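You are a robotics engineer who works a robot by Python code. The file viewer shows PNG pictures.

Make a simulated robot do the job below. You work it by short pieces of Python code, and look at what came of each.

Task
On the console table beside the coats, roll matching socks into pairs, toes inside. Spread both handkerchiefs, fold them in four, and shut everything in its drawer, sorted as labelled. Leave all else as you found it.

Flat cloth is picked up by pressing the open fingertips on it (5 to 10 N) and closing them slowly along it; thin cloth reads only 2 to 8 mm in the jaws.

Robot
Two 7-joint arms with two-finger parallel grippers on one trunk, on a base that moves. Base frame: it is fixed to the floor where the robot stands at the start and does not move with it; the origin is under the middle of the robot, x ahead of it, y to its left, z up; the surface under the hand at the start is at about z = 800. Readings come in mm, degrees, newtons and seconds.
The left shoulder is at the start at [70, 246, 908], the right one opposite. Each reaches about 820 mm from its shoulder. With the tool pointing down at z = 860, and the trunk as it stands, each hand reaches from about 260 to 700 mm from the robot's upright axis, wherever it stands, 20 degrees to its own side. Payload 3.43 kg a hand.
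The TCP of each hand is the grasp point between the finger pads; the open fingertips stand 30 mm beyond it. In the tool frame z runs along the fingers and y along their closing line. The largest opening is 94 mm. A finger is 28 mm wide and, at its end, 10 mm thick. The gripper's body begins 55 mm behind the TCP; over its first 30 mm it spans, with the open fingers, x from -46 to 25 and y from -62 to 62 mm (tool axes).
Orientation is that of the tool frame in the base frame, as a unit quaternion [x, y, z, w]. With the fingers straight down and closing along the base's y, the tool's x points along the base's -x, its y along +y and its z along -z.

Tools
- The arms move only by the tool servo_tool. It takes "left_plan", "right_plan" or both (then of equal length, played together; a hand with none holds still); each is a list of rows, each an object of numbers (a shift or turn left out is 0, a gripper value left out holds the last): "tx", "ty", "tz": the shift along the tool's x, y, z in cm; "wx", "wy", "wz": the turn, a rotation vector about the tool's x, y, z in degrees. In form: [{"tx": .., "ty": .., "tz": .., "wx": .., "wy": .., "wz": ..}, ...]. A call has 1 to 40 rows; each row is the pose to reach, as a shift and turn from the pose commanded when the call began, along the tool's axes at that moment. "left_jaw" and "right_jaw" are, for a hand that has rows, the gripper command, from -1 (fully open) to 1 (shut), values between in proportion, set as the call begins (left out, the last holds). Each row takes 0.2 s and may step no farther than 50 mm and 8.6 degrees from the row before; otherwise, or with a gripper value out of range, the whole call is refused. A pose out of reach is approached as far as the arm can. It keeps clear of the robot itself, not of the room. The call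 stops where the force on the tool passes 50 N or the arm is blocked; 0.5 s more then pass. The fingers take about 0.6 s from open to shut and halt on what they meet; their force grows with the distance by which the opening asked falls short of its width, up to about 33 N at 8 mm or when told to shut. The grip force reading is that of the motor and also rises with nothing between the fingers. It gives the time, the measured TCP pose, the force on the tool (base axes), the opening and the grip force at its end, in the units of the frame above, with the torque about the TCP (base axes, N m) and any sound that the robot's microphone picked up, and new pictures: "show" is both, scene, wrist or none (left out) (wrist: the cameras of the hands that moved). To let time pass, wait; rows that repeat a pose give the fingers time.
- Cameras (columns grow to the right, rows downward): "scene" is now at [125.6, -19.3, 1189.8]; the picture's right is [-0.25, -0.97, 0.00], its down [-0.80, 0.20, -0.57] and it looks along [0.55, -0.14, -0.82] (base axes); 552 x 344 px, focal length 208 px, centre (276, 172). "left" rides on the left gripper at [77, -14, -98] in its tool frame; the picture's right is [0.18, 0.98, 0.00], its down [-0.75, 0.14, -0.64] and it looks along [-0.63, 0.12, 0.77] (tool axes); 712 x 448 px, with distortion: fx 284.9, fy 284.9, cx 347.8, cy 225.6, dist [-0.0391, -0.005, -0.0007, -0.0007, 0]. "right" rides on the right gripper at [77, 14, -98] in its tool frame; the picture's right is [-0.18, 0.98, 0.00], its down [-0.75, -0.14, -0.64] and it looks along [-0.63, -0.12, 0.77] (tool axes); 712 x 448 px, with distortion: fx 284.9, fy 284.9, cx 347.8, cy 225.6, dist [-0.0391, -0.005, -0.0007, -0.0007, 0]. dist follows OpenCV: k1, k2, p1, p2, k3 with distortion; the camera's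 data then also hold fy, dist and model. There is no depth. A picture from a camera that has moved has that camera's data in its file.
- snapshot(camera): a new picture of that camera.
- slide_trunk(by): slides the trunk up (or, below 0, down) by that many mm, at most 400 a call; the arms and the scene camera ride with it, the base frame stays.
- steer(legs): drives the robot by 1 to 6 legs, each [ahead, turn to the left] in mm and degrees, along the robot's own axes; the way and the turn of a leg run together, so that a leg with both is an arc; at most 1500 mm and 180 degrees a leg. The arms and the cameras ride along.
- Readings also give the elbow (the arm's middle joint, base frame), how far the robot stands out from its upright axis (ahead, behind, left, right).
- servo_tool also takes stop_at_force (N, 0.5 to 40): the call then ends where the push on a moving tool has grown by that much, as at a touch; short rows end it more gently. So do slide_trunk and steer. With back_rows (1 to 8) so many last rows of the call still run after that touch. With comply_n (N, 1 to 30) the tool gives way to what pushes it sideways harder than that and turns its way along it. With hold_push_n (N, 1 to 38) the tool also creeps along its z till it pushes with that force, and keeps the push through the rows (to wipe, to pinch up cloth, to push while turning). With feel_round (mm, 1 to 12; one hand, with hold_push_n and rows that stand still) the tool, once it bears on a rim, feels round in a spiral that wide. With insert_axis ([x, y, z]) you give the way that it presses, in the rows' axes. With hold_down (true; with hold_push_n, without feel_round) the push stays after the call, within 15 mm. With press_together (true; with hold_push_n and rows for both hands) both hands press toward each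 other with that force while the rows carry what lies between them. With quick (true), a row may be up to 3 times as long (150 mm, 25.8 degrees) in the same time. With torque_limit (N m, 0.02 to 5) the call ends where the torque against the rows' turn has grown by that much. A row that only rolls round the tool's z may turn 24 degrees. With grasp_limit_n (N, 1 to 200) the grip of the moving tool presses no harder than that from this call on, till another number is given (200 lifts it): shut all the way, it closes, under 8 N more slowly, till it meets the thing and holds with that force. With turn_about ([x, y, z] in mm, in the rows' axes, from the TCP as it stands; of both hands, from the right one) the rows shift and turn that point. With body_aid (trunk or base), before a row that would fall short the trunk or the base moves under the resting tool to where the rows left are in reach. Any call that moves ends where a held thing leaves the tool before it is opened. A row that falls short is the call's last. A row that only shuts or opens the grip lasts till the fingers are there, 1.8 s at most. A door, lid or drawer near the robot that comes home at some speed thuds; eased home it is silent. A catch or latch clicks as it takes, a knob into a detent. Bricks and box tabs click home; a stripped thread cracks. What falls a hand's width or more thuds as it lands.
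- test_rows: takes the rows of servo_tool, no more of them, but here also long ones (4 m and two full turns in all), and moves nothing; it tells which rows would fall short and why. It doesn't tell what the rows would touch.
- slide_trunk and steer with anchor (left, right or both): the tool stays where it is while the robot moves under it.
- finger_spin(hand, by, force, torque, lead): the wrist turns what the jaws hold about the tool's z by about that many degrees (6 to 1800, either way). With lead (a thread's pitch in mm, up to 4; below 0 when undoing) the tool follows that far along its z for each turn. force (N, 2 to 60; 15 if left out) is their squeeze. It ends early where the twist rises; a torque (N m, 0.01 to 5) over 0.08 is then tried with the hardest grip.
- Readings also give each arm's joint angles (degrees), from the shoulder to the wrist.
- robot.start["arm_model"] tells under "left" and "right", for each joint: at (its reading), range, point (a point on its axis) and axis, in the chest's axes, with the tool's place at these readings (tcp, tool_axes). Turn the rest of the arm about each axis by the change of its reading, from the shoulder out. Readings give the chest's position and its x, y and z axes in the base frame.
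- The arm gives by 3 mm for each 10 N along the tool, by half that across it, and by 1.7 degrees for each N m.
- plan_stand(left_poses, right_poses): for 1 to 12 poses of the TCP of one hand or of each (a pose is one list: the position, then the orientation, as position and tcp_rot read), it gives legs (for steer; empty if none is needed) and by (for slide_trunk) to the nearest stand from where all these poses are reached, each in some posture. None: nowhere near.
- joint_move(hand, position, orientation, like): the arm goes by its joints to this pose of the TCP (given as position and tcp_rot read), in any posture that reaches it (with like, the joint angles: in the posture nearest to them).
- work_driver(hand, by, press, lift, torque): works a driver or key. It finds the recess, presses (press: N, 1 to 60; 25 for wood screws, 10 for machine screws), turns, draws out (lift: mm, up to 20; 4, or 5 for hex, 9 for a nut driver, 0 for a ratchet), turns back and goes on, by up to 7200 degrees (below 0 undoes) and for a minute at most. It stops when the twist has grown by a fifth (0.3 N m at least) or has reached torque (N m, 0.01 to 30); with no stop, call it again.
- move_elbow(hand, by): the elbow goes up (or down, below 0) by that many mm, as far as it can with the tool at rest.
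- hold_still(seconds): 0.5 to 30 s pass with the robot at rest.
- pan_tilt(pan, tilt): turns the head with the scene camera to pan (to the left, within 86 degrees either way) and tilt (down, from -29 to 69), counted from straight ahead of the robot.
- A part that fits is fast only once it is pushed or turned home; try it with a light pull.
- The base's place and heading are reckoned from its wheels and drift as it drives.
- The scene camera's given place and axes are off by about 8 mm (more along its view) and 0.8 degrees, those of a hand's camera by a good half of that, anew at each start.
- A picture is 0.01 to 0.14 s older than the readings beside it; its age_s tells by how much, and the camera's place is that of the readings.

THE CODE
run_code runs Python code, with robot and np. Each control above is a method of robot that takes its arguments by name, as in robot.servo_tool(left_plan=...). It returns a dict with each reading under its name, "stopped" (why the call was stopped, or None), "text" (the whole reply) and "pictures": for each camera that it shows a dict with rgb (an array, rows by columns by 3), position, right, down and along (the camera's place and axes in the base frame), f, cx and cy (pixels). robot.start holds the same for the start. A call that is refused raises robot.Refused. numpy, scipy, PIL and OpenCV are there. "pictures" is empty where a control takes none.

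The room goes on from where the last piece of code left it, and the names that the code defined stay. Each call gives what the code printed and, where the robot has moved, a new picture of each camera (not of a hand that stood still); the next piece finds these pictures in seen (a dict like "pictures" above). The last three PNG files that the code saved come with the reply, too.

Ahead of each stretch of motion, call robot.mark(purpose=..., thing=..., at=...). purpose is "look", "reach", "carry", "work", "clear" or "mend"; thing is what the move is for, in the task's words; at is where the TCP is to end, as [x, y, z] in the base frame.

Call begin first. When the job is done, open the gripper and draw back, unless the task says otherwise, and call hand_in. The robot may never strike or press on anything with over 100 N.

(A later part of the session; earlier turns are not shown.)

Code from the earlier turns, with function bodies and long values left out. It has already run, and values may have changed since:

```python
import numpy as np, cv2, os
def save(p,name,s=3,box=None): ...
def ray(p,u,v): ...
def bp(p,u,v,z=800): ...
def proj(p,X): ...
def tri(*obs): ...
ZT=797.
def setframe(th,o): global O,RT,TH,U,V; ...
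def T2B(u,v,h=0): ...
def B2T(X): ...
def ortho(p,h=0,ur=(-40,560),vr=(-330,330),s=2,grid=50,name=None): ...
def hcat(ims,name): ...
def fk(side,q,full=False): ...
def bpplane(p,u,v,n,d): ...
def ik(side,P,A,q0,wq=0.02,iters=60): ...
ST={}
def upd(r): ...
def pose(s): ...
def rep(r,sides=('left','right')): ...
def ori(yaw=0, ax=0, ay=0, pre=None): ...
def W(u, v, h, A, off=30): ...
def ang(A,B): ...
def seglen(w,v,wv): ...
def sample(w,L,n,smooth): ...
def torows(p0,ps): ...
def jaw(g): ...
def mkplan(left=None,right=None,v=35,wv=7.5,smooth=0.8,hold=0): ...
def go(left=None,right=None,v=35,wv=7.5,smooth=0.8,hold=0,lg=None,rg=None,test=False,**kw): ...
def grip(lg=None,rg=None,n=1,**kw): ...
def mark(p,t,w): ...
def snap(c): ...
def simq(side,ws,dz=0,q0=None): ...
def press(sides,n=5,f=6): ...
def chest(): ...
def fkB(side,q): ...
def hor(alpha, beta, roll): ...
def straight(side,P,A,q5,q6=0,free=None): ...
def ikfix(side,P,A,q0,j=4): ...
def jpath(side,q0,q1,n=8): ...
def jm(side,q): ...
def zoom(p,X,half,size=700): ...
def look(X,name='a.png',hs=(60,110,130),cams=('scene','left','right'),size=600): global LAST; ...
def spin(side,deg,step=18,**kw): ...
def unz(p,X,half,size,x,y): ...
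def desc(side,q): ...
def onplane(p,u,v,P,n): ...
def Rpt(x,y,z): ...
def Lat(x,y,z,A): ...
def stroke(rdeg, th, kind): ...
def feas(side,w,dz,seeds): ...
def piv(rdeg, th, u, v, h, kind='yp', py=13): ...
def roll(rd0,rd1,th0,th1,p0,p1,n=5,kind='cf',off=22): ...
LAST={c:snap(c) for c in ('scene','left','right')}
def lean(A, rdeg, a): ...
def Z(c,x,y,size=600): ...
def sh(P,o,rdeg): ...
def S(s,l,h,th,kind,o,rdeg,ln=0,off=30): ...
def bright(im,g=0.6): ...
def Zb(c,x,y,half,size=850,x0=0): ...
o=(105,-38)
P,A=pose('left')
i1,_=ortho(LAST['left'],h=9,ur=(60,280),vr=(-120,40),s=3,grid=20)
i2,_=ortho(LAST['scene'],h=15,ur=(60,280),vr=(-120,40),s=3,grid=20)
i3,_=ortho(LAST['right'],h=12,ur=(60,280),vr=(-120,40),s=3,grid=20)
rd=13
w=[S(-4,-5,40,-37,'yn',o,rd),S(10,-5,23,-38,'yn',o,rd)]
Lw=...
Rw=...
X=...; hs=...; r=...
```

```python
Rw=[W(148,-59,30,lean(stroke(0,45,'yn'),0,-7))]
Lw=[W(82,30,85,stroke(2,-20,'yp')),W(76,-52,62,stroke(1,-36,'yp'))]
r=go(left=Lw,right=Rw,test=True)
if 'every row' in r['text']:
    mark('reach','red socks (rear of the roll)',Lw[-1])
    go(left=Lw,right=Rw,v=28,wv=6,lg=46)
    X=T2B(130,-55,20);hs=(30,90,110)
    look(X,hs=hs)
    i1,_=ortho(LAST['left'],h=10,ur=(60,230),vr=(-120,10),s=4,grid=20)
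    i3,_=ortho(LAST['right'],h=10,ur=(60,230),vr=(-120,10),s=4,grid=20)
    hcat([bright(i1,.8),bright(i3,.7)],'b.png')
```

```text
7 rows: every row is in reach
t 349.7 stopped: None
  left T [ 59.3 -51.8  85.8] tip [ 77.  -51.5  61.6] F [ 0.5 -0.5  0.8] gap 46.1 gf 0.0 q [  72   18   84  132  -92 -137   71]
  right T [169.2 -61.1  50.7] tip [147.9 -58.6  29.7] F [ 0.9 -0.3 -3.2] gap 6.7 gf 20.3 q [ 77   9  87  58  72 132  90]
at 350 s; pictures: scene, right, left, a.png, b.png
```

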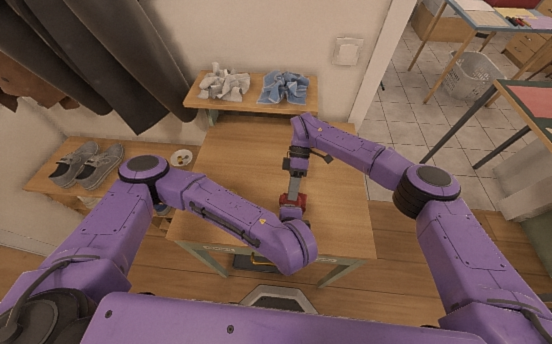

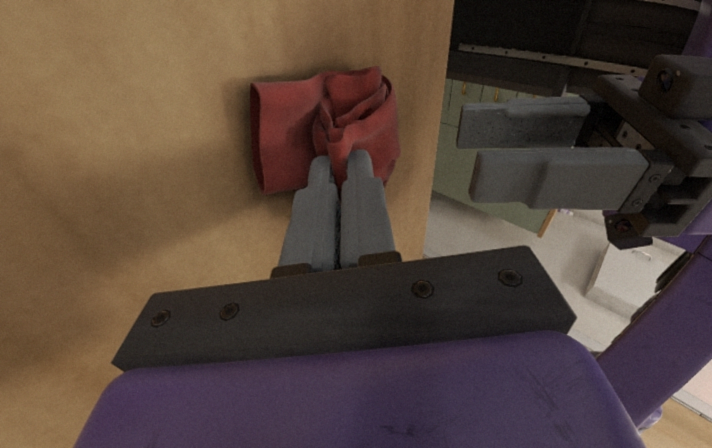

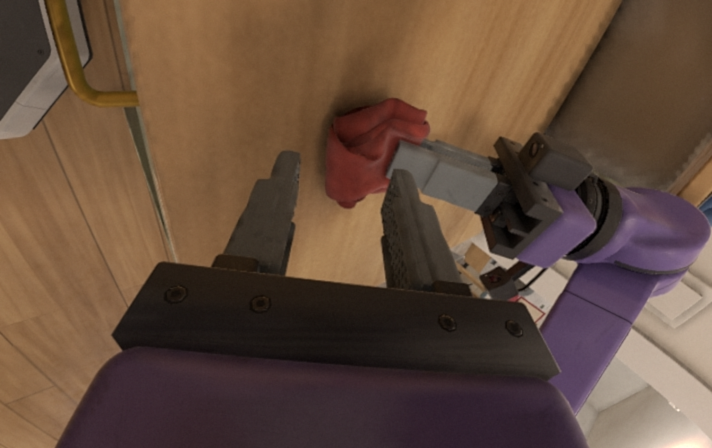

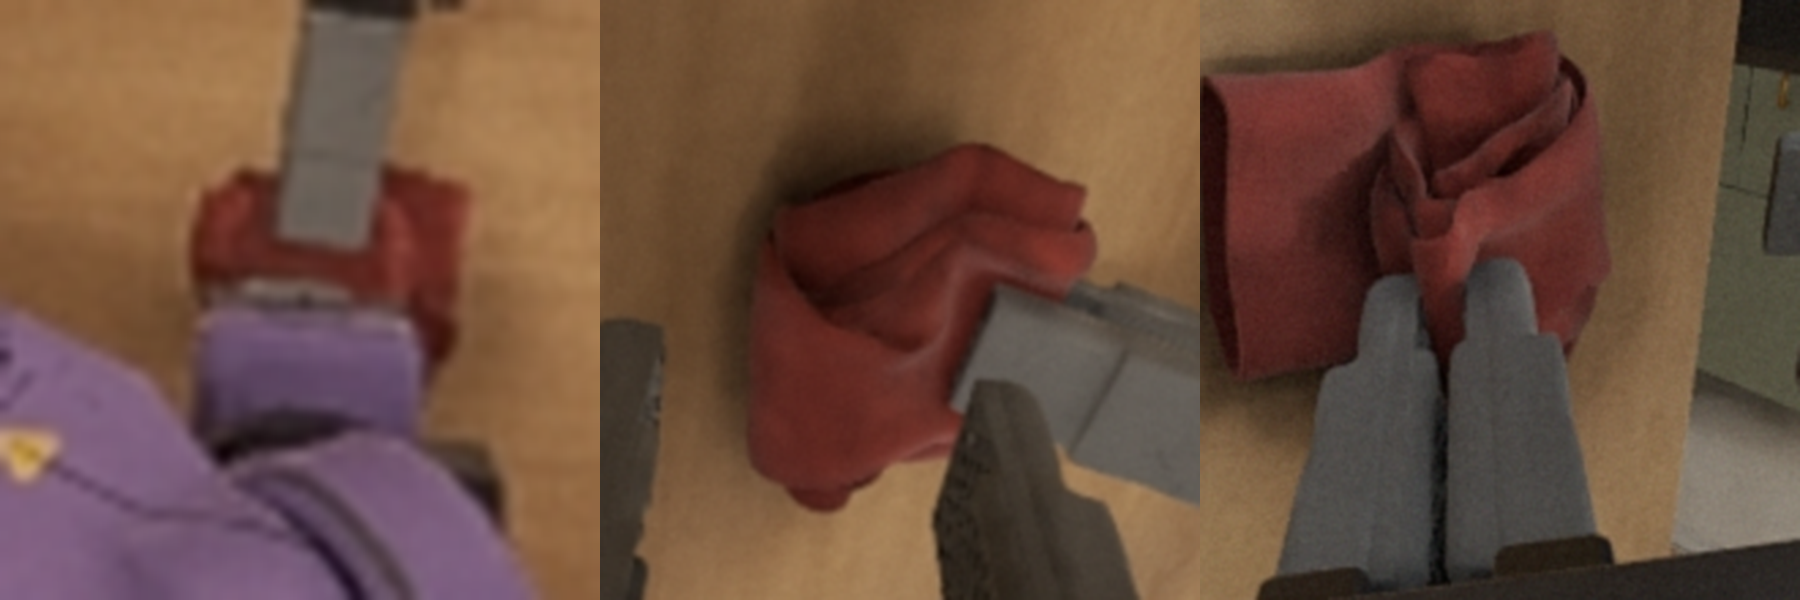

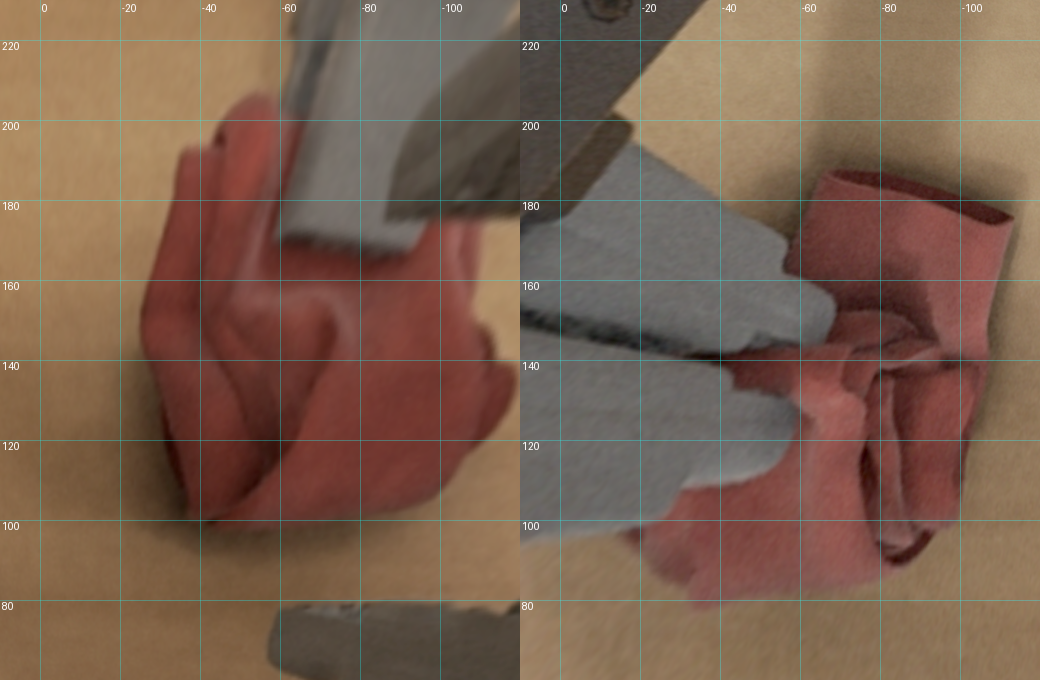

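```python
o=(100,-64);rd=0
for nm,z in (('L left',Z('left',762,260)),('L mid',Z('left',752,350)),('L right',Z('left',750,450)),('R right',Z('right',1590,80)),('R mid',Z('right',1602,200)),('R left',Z('right',1608,275))):
    print(nm,[sh(bp(*z,ZT+h),o,rd).tolist() for h in (8,14,20,26,32)])
```

```text
L left [[0.4, 15.1, 8.0], [-4.1, 18.0, 14.0], [-8.7, 21.0, 20.0], [-13.2, 23.9, 26.0], [-17.7, 26.9, 32.0]]
L mid [[1.8, -5.1, 8.0], [-2.8, -1.3, 14.0], [-7.4, 2.5, 20.0], [-12.0, 6.2, 26.0], [-16.6, 10.0, 32.0]]
L right [[6.1, -31.5, 8.0], [1.4, -26.7, 14.0], [-3.4, -21.8, 20.0], [-8.2, -17.0, 26.0], [-12.9, -12.2, 32.0]]
R right [[-15.9, -20.3, 8.0], [-8.1, -23.6, 14.0], [-0.3, -26.9, 20.0], [7.5, -30.3, 26.0], [15.4, -33.6, 32.0]]
R mid [[-21.1, 10.6, 8.0], [-13.0, 5.6, 14.0], [-4.9, 0.6, 20.0], [3.2, -4.4, 26.0], [11.3, -9.4, 32.0]]
R left [[-24.5, 34.0, 8.0], [-16.2, 27.8, 14.0], [-8.0, 21.5, 20.0], [0.3, 15.3, 26.0], [8.6, 9.0, 32.0]]
at 350 s; pictures: none, as the robot has not moved
```

```python
rd=4
w=[S(-5,1,44,-37,'yp',o,rd),S(9,1,25.5,-38,'yp',o,rd)]
mark('reach','red socks (roll)',w[-1])
r=go(left=w,v=16,stop_at_force=8)
if not r['stopped']:
    go(left=[S(23,1,16,-38,'yp',o,rd)],v=12,lg=0,hold=3,grasp_limit_n=22)
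    print(ST['left_finger_gap'],ST['left_grasp_force'])
    if ST['left_grasp_force']>3:
        Rw=[W(166,-60,49,lean(stroke(0,44,'yn'),0,-7)),W(172,-115,90,lean(stroke(5,28,'yn'),5,-12)),W(150,-200,120,lean(stroke(15,5,'yn'),15,-6))]
        mark('clear','red socks (roll)',Rw[-1])
        grip(rg=18)
        go(right=Rw,v=35,wv=8)
look(X,hs=(30,90,70))
```

```text
t 352.2 stopped: None
  left T [ 90.2 -63.8  49.1] tip [108.5 -62.3  25.4] F [-0.3 -0.9  0.8] gap 46.1 gf 0.0 q [  69   16   82  123 -103 -131   66]
t 353.8 stopped: None
  left T [104.8 -63.1  41. ] tip [123.3 -62.   17.4] F [0.7 0.5 4.9] gap 11.3 gf 16.1 q [  68   17   82  121 -108 -126   61]
11.3 16.1
t 354.6 stopped: None
  right T [168.9 -61.3  51.2] tip [147.6 -58.7  30.2] F [ 1.   0.2 -3.3] gap 17.6 gf 0.1 q [ 77   9  87  58  72 132  90]
t 356.8 stopped: None
  right T [ 153.4 -202.2  149.7] tip [ 150.1 -199.8  120. ] F [-0.1 -0.  -1. ] gap 17.6 gf 0.0 q [ 87  51  96 114  60 114 100]
at 357 s; pictures: scene, right, left, a.png
```

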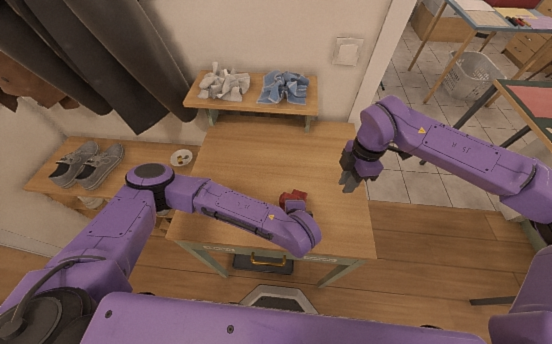

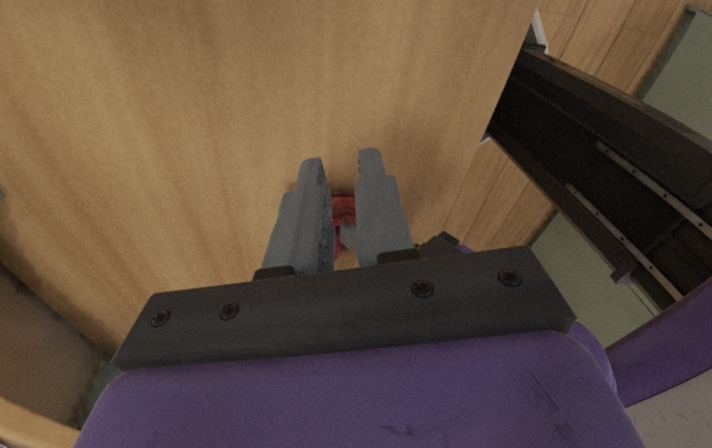

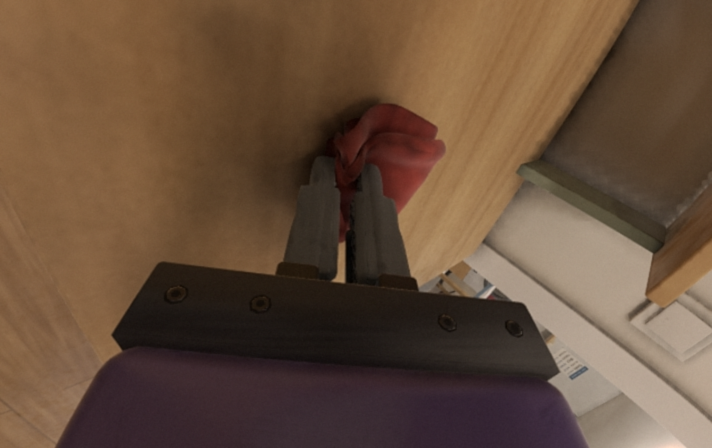

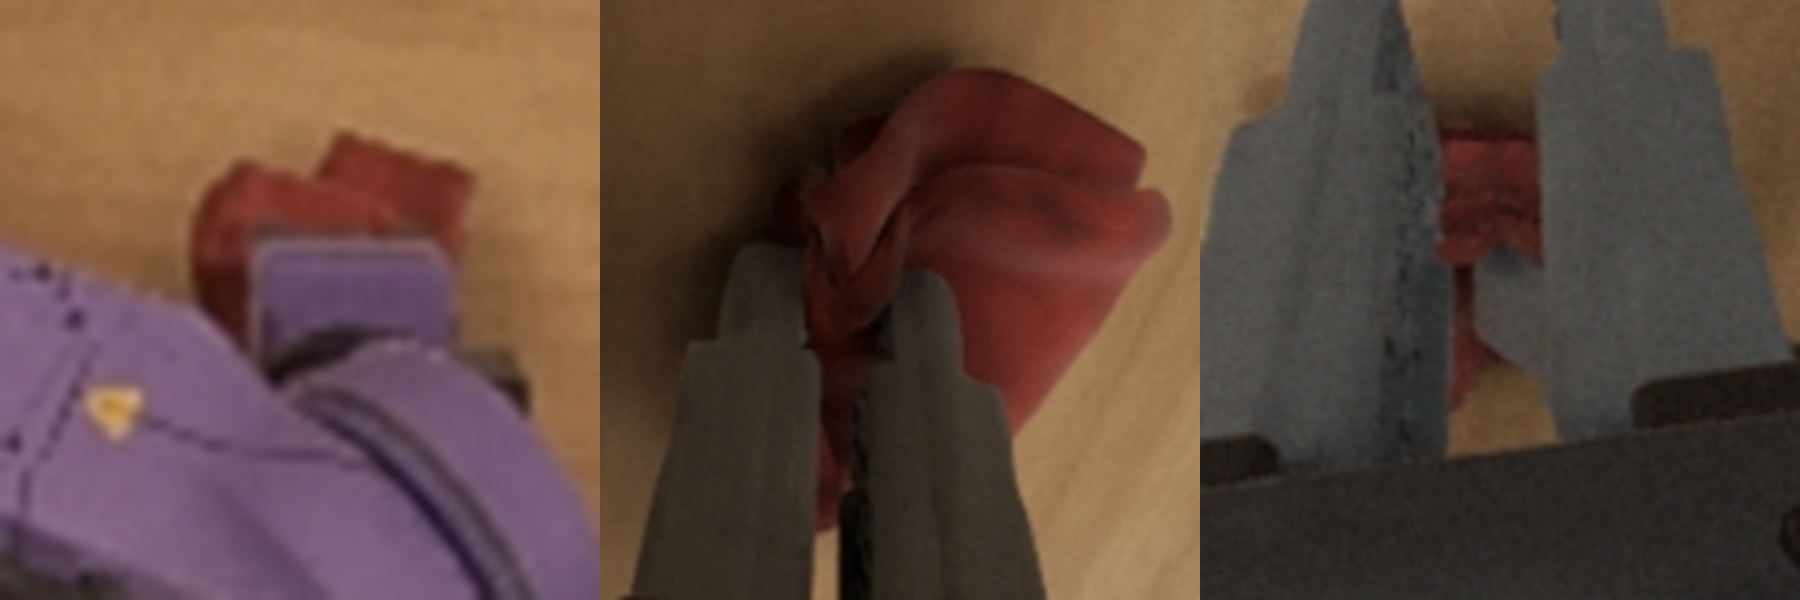

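```python
Lw=[W(135,-50,55,stroke(4,-38,'yp')),W(215,70,90,stroke(3,-38,'yp')),W(268,215,80,stroke(2,-38,'yp')),W(258,240,50,stroke(2,-37,'yp')),W(232,241,20,stroke(2,-30,'yp'))]
r=go(left=Lw,test=True)
if 'every row' in r['text']:
    mark('carry','red socks (roll)',Lw[-1])
    go(left=Lw,v=32,wv=7)
    go(left=[W(231,241,23,stroke(2,-26,'yp'))],lg=28,v=10)
    X=T2B(240,240,20)
    look(X,hs=(30,100,100))
```

```text
14 rows: every row is in reach
t 360.4 stopped: None
  left T [217.2 240.6  45.5] tip [232.2 241.2  19.5] F [ 0.7 -0.3  3.7] gap 10.4 gf 19.4 q [  68   74   94  123 -111  -73   -8]
t 361.4 stopped: None
  left T [217.8 240.5  49. ] tip [230.9 240.9  22. ] F [-0.2 -0.2  0.5] gap 28.4 gf 0.0 q [  70   73   94  121 -104  -76  -10]
at 361 s; pictures: scene, left, a.png
```

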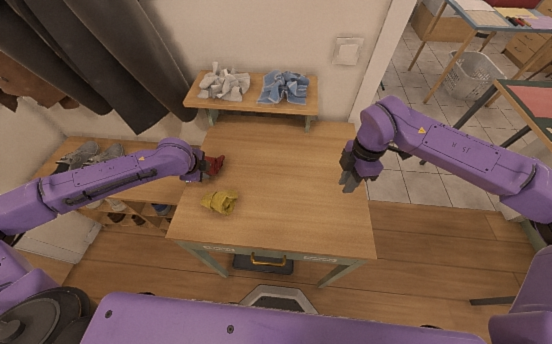

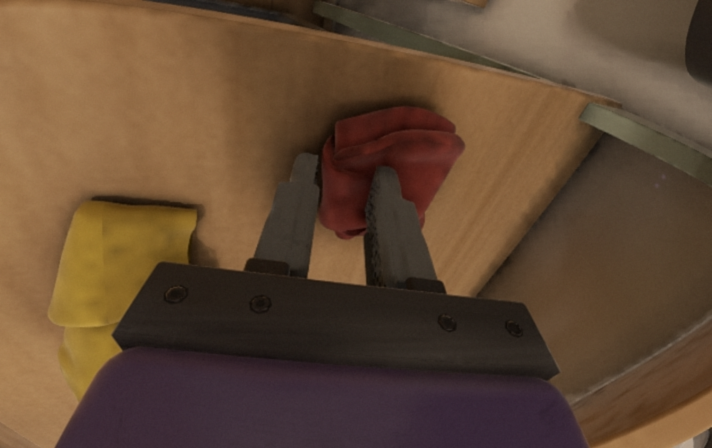

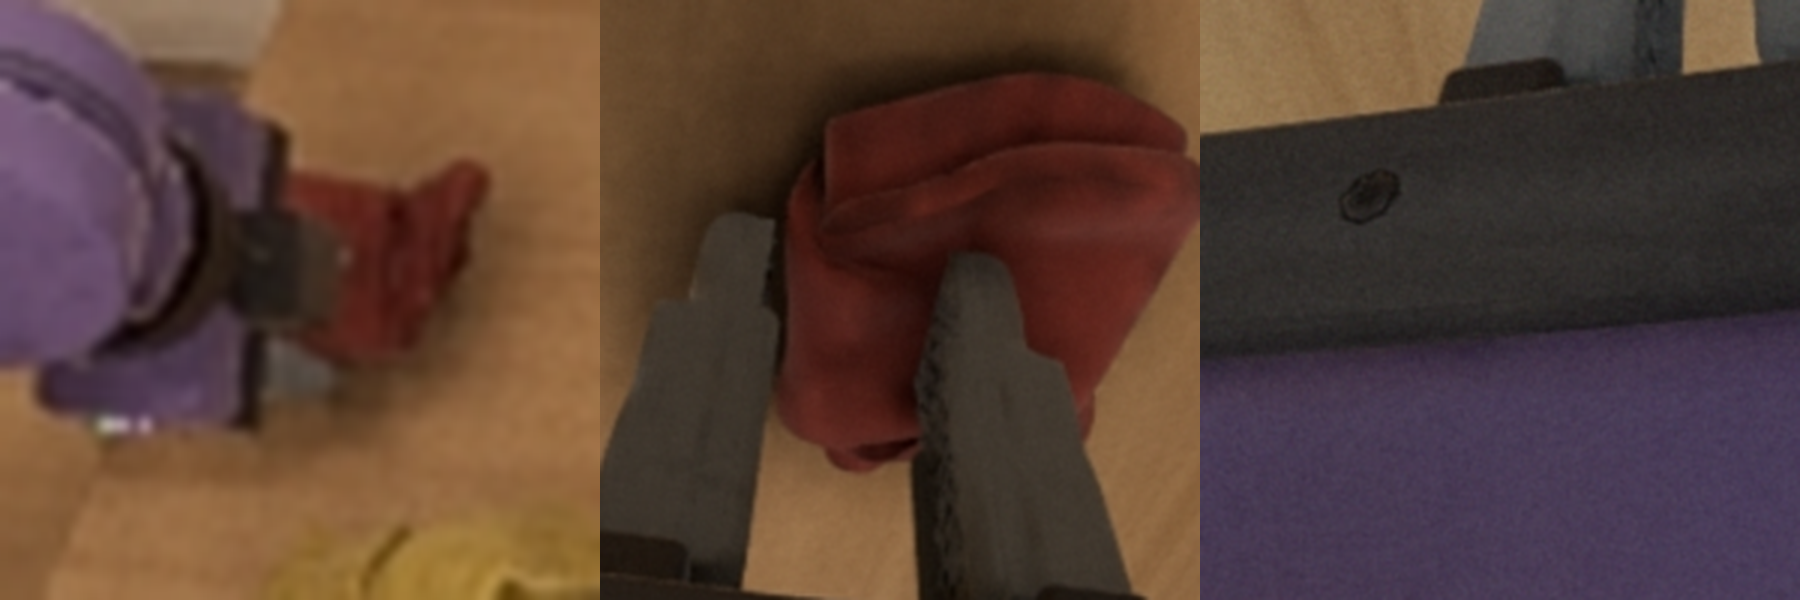

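```python
Lw=[W(229,241,32,stroke(2,-42,'yp'))]
mark('clear','red socks (roll)',Lw[-1])
go(left=Lw,lg=52,v=10,wv=5)
look(X,hs=(30,100,100))
```

```text
t 362.9 stopped: None
  left T [208.8 240.5  54.2] tip [228.8 241.   31.9] F [ 0.2 -0.2  0.5] gap 52.6 gf 0.0 q [  66   79   91  130 -132  -66    2]
at 363 s; pictures: scene, left, a.png
```

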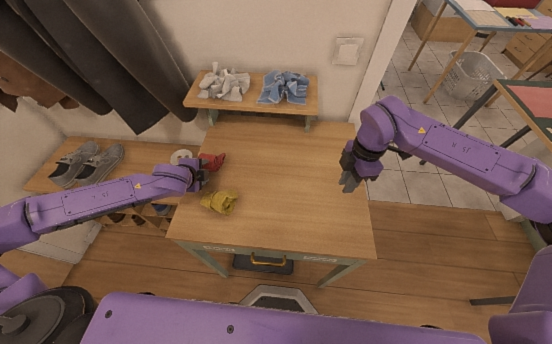

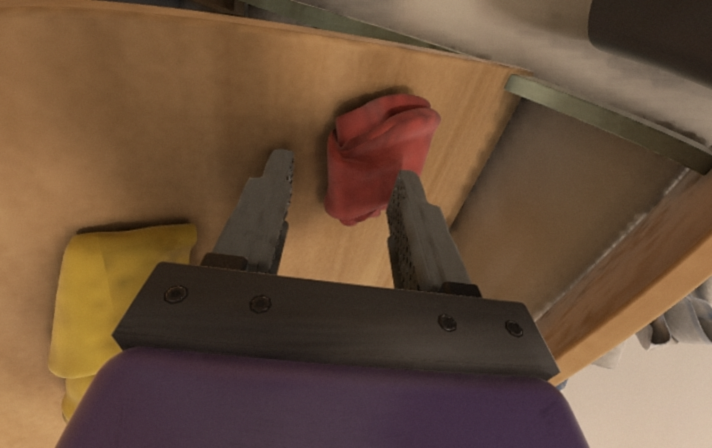

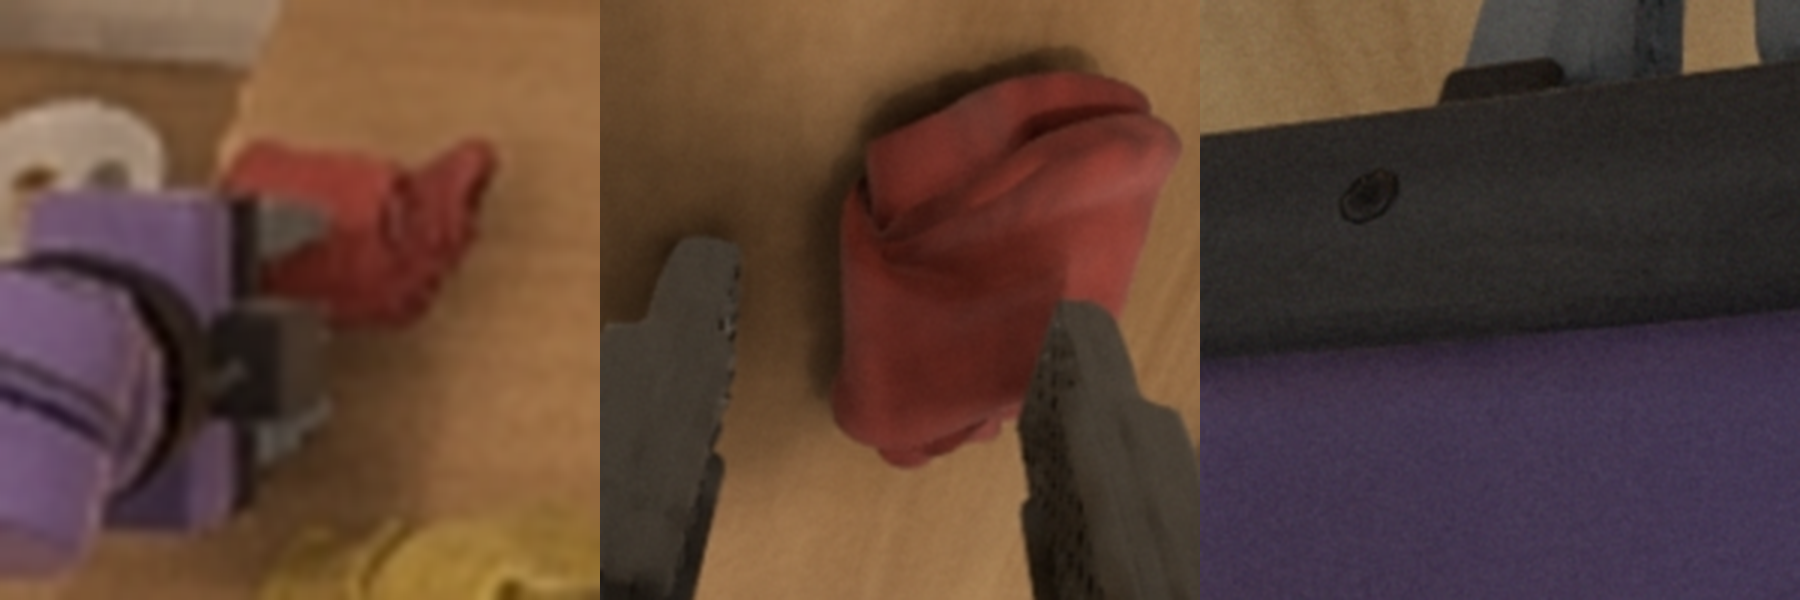

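```python
Lw=[W(212,238,75,stroke(2,-35,'yp')),W(195,205,112,stroke(0,0,'yp'))]
mark('reach','yellow socks (roll)',Lw[-1])
go(left=Lw,v=32,wv=8,lg=40)
X=T2B(135,175,25);hs=(32,110,100)
look(X,hs=hs)
hcat([bright(zoom(LAST['scene'],T2B(250,240,20),28,700),.8),bright(zoom(LAST['left'],T2B(250,240,20),80,700),.7)],'b.png')
```

```text
t 365.1 stopped: None
  left T [195.3 204.9 142. ] tip [195.4 205.  112. ] F [ 0.   0.2 -0.2] gap 40.5 gf 0.1 q [  85   61   97  111  -54 -114   -2]
at 365 s; pictures: scene, left, a.png, b.png
```

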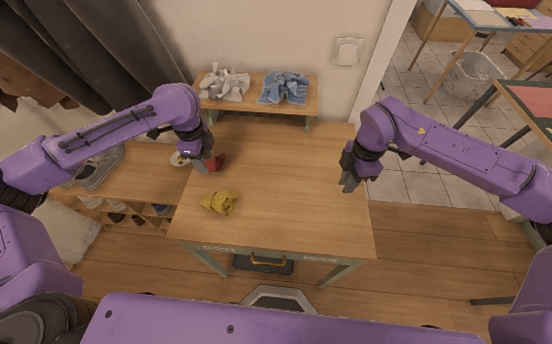

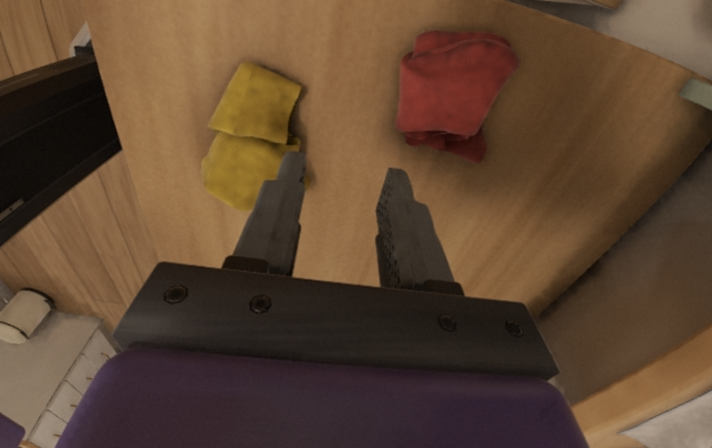

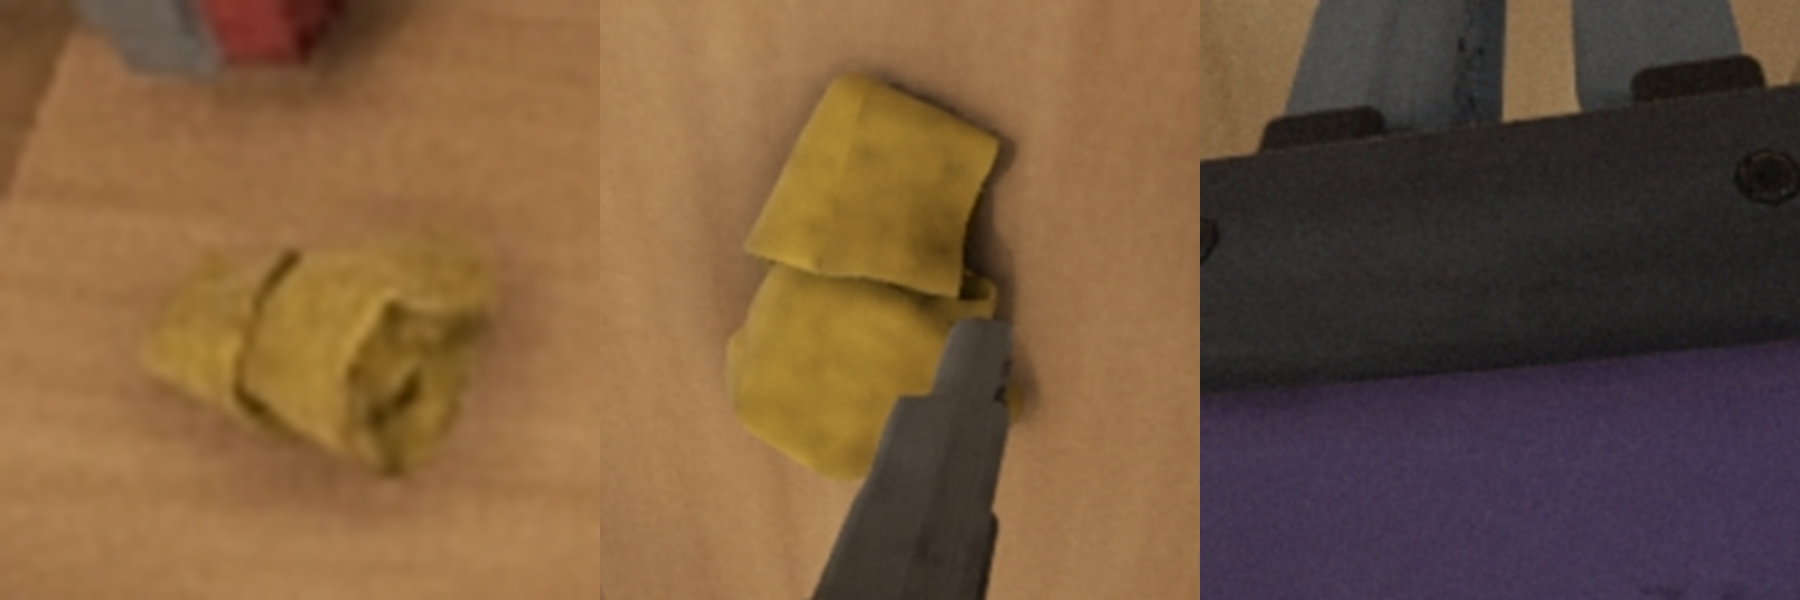

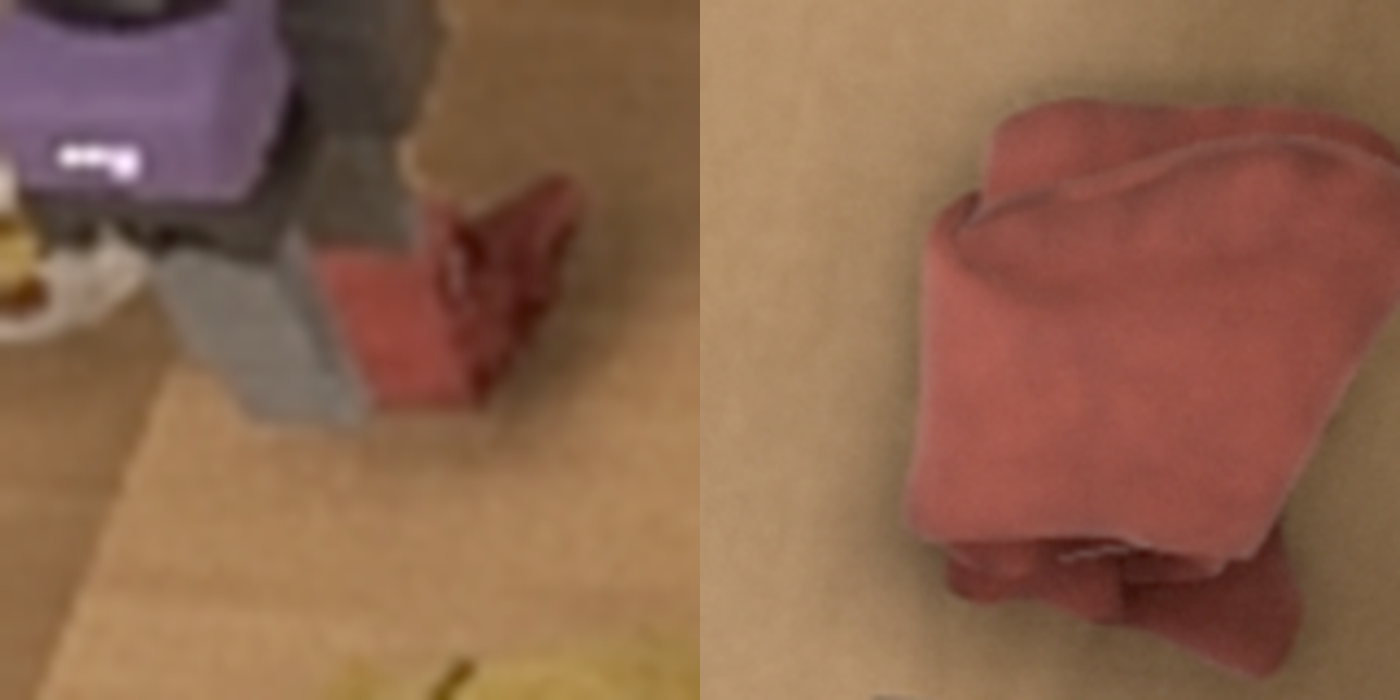

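```python
i1,_=ortho(LAST['left'],h=35,ur=(60,220),vr=(90,260),s=4,grid=20)
i2,_=ortho(LAST['scene'],h=35,ur=(60,220),vr=(90,260),s=4,grid=20)
hcat([bright(i1,.8),i2],'b.png')
for nm,obs in (('outer near-right',[Z('left',745,250),Z('scene',236,385)]),('outer far-right',[Z('left',958,296),Z('scene',287,250)]),('outer far-left',[Z('left',998,142),Z('scene',198,250)]),('outer near-left',[Z('left',845,75),Z('scene',140,350)]),('inner cuff left',[Z('left',995,283),Z('scene',305,250)])):
    P,e=tri(*obs);print(nm,B2T(P),np.round(e,1))
```

```text
outer near-right [ 97.8 186.4  36. ] [2.4 2.4]
outer far-right [152.1 183.2  31. ] [0.3 0.3]
outer far-left [158.2 221.   13.2] [0.2 0.2]
outer near-left [118.2 229.7  13.6] [1. 1.]
inner cuff left [160.7 182.6  16.4] [0.5 0.5]
at 365 s; pictures: b.png
```

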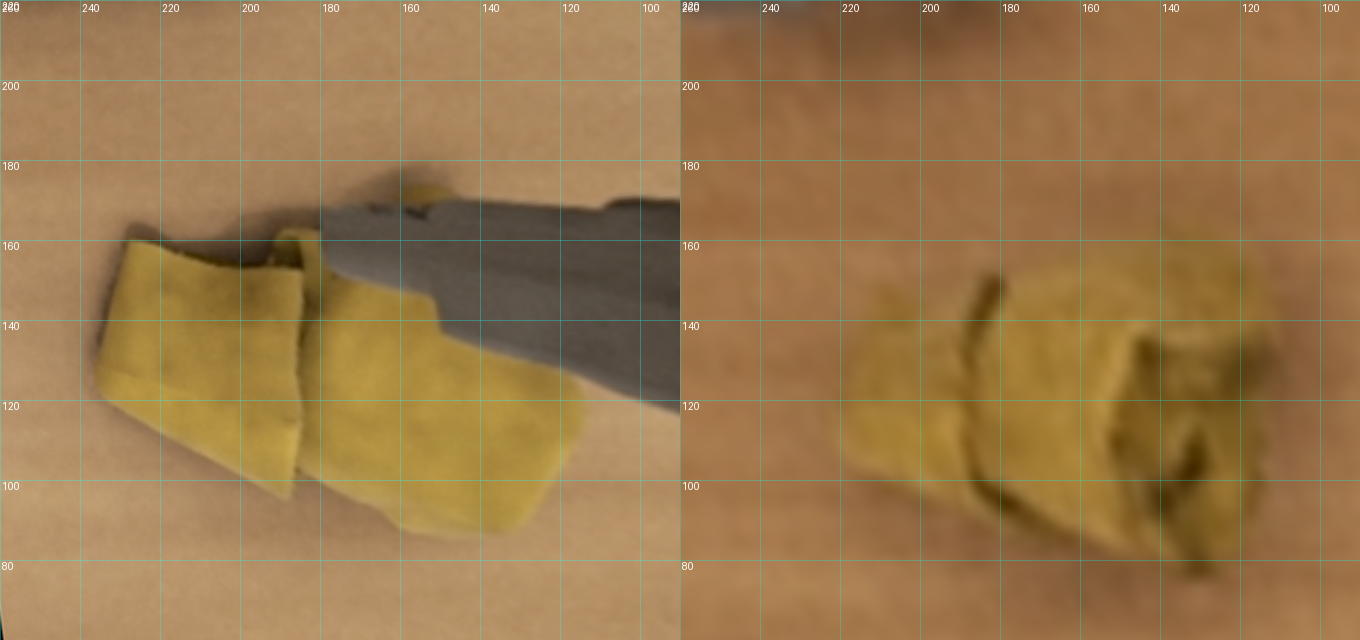

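```python
Ay=stroke(-12,0,'yp')
w=[W(140,166,80,stroke(-10,0,'yp')),W(129,158,55,Ay),W(129,158,12,Ay)]
mark('reach','yellow socks (loose roll)',w[-1])
go(left=w,v=25,lg=94)
grip(lg=52,n=2)
hs=(32,130,100);look(X,hs=hs)
Lw=[W(132,150,24,stroke(-22,0,'yp')),W(145,70,26,stroke(-80,0,'yp')),W(155,0,24,stroke(-135,0,'yp')),W(160,-25,14,stroke(-172,0,'yp'))]
simq('left',Lw)
```

```text
t 367.3 stopped: None
  left T [128.7 158.3  41.9] tip [128.5 158.4  11.9] F [-0.2  0.2  0.5] gap 94.0 gf 0.1 q [  71   61   94  123  -72 -103   -8]
t 369.2 stopped: None
  left T [128.3 158.2  42.4] tip [128.  158.4  12.4] F [0.1 0.  0.5] gap 51.8 gf 0.2 q [  71   61   94  123  -72 -103   -8]
left [  72   60   95  123  -70 -104  -16] err 0 0 elbow [-42.8 435.3 272.5] wrist [132. 150. 244.]
left [  70   43   98  115  -69 -111  -63] err 0 0 elbow [ 10.7 377.8 248.7] wrist [144.9  70.  246. ]
left [  67   29  101  106  -70 -117 -111] err 0 0 elbow [ 40.2 314.9 223.4] wrist [155.    0.1 244. ]
left [  63   23  104  102  -73 -120 -147] err 0 0 elbow [ 42.1 287.9 203. ] wrist [160.  -24.9 234. ]
at 369 s; pictures: scene, left, a.png
```

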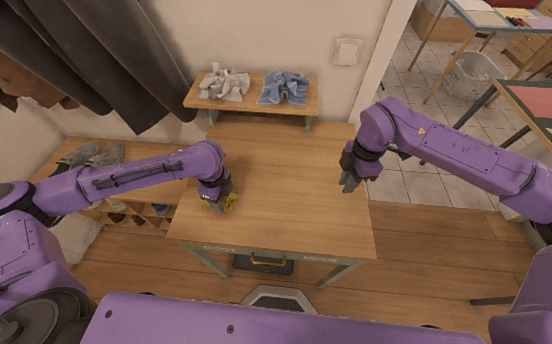

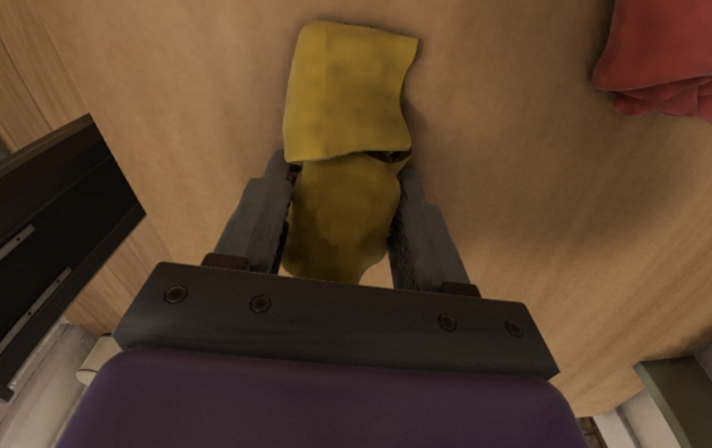

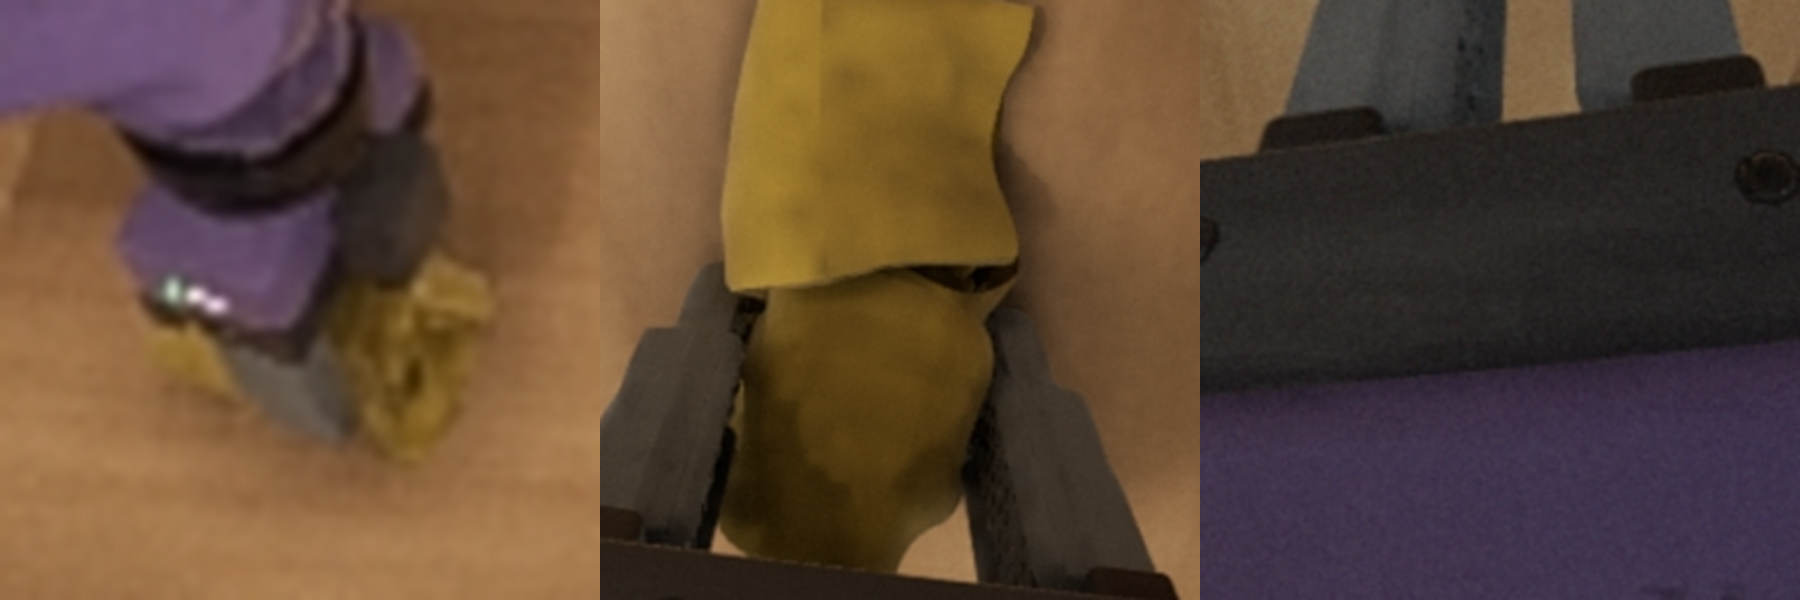

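```python
Lw=[W(132,150,20,stroke(-22,0,'yp')),W(143,75,22,stroke(-80,0,'yp')),W(150,10,20,stroke(-135,0,'yp')),W(153,-15,13,stroke(-172,0,'yp'))]
r=go(left=Lw,test=True)
if 'every row' in r['text']:
    mark('mend','yellow socks (loose roll to the middle)',Lw[-1])
    go(left=Lw,v=22,wv=8,lg=44)
    X=T2B(153,-35,25);hs=(36,130,100);look(X,hs=hs)
```

```text
23 rows: every row is in reach
t 374.2 stopped: None
  left T [153.7 -15.3  43.6] tip [153.7 -15.3  13.6] F [0.3 0.9 0.3] gap 42.8 gf 0.2 q [  64   26  103  104  -72 -119 -147]
at 374 s; pictures: scene, left, a.png
```

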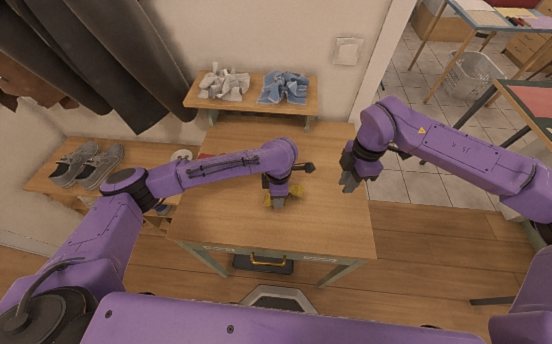

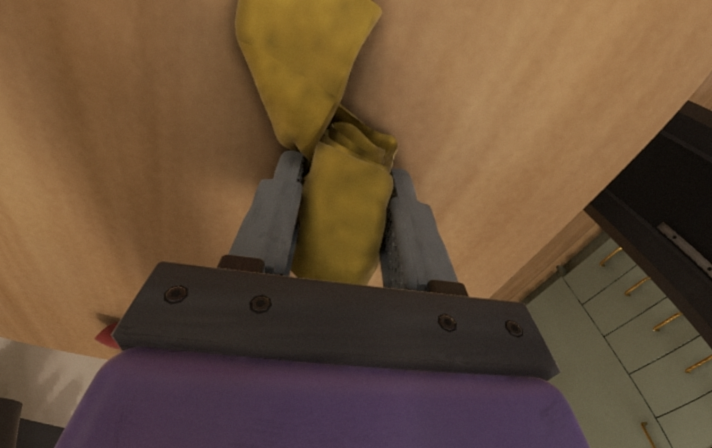

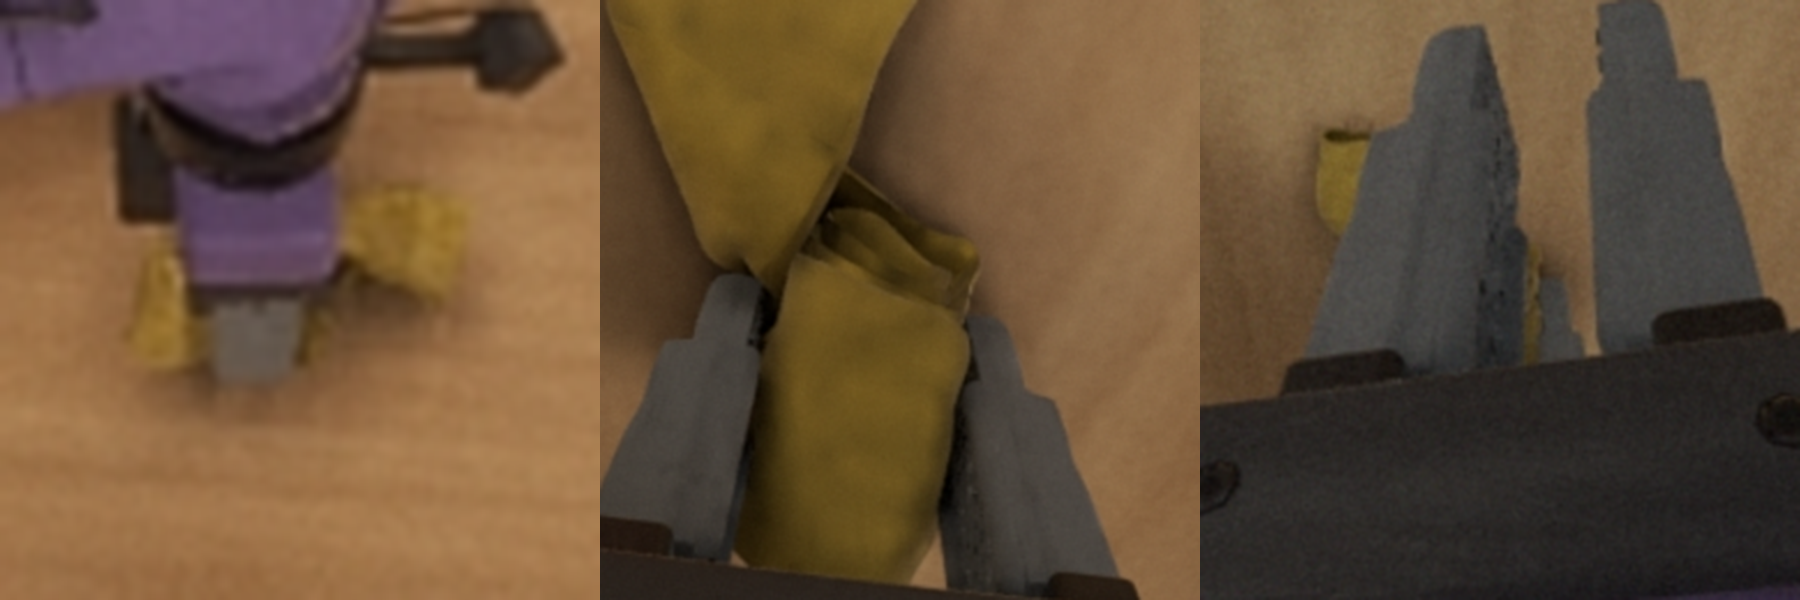

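```python
Lw=[W(153,-15,62,stroke(-172,0,'yp')),W(148,-5,85,stroke(-140,0,'yp')),W(125,20,95,stroke(-70,0,'yp')),W(88,20,85,stroke(-8,-22,'yp'))]
mark('reach','yellow socks (inner cuff)',Lw[-1])
grip(lg=76)
go(left=Lw[:3],v=30,wv=8.3,lg=40)
go(left=Lw[3:],v=30,wv=8.3)
X=T2B(153,-35,25);hs=(36,110,100);look(X,hs=hs)
```

```text
t 375.0 stopped: None
  left T [153.7 -15.5  43.4] tip [153.7 -15.5  13.4] F [ 0.3  0.5 -0.1] gap 76.0 gf 0.1 q [  64   26  103  104  -72 -119 -147]
t 379.3 stopped: None
  left T [124.6  21.  124.6] tip [124.8  20.9  94.6] F [0.2 0.1 0.1] gap 41.6 gf 0.1 q [  89   36   90  117  -57 -108  -44]
t 381.8 stopped: None
  left T [ 76.5  21.5 113.1] tip [87.6 19.8 85.3] F [ 0.5 -0.5  0.6] gap 41.6 gf 0.0 q [  93   40   80  139  -85 -102   35]
at 382 s; pictures: scene, left, a.png
```

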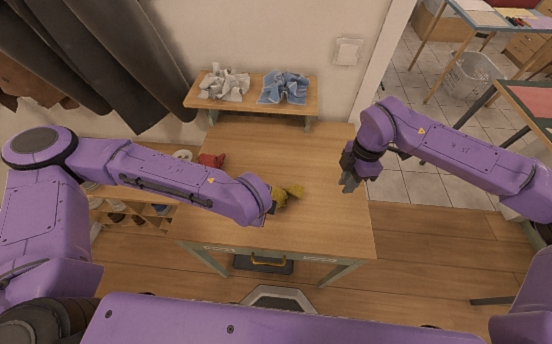

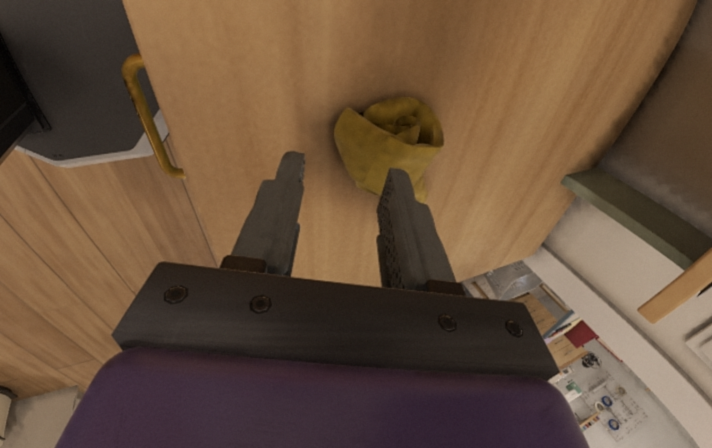

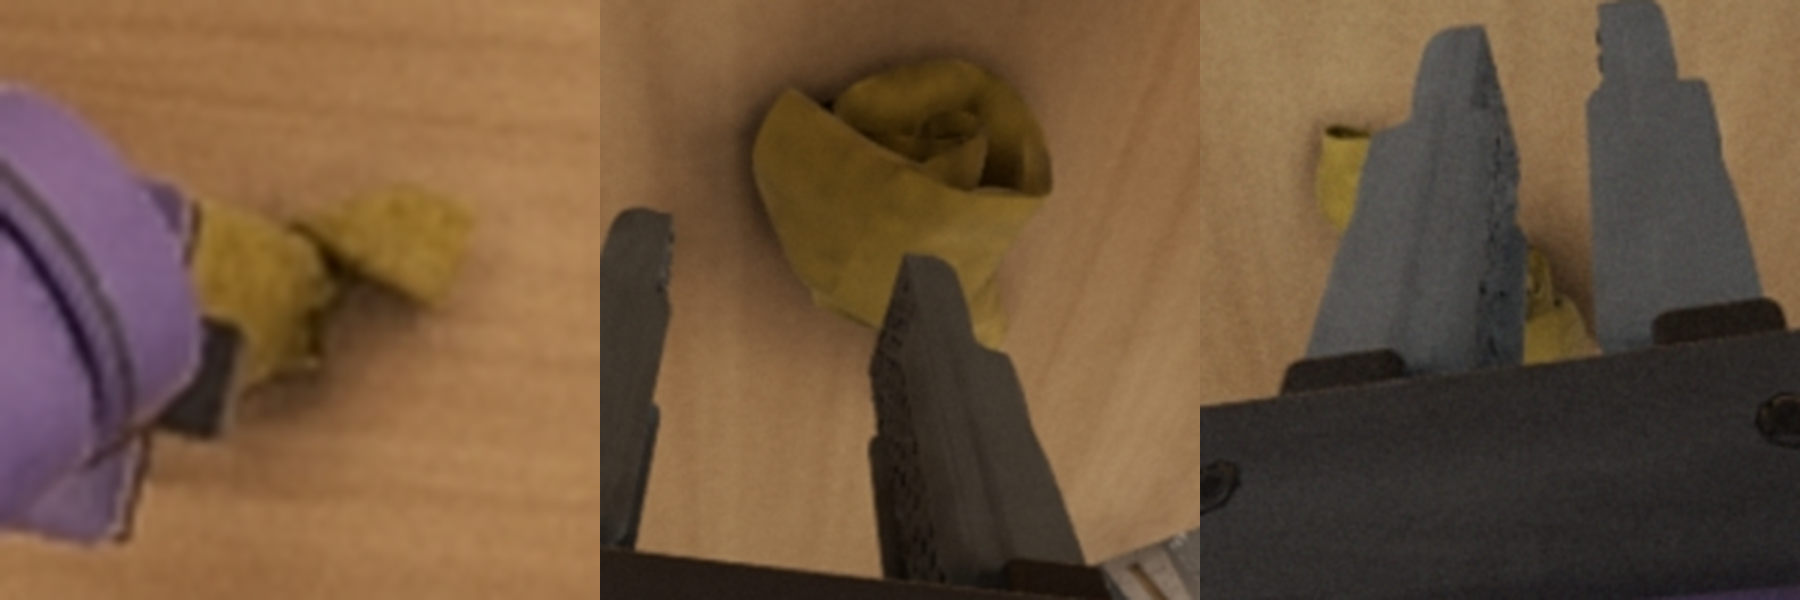

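```python
Rw=[W(160,-150,62,stroke(66,-38,'yn'))]
r=go(right=Rw,test=True)
if 'every row' in r['text']:
    mark('reach','yellow socks (outer cuff)',Rw[-1])
    go(right=Rw,v=30,wv=8,rg=30)
    X=T2B(160,-45,25);hs=(36,110,110);look(X,hs=hs)
```

```text
10 rows: every row is in reach
t 384.2 stopped: None
  right T [ 152.3 -167.5   85.4] tip [ 159.9 -150.8   61.7] F [-1.1 -0.6  0.3] gap 29.5 gf 0.1 q [ 64  67 101 128  64  57  67]
at 384 s; pictures: scene, right, a.png
```

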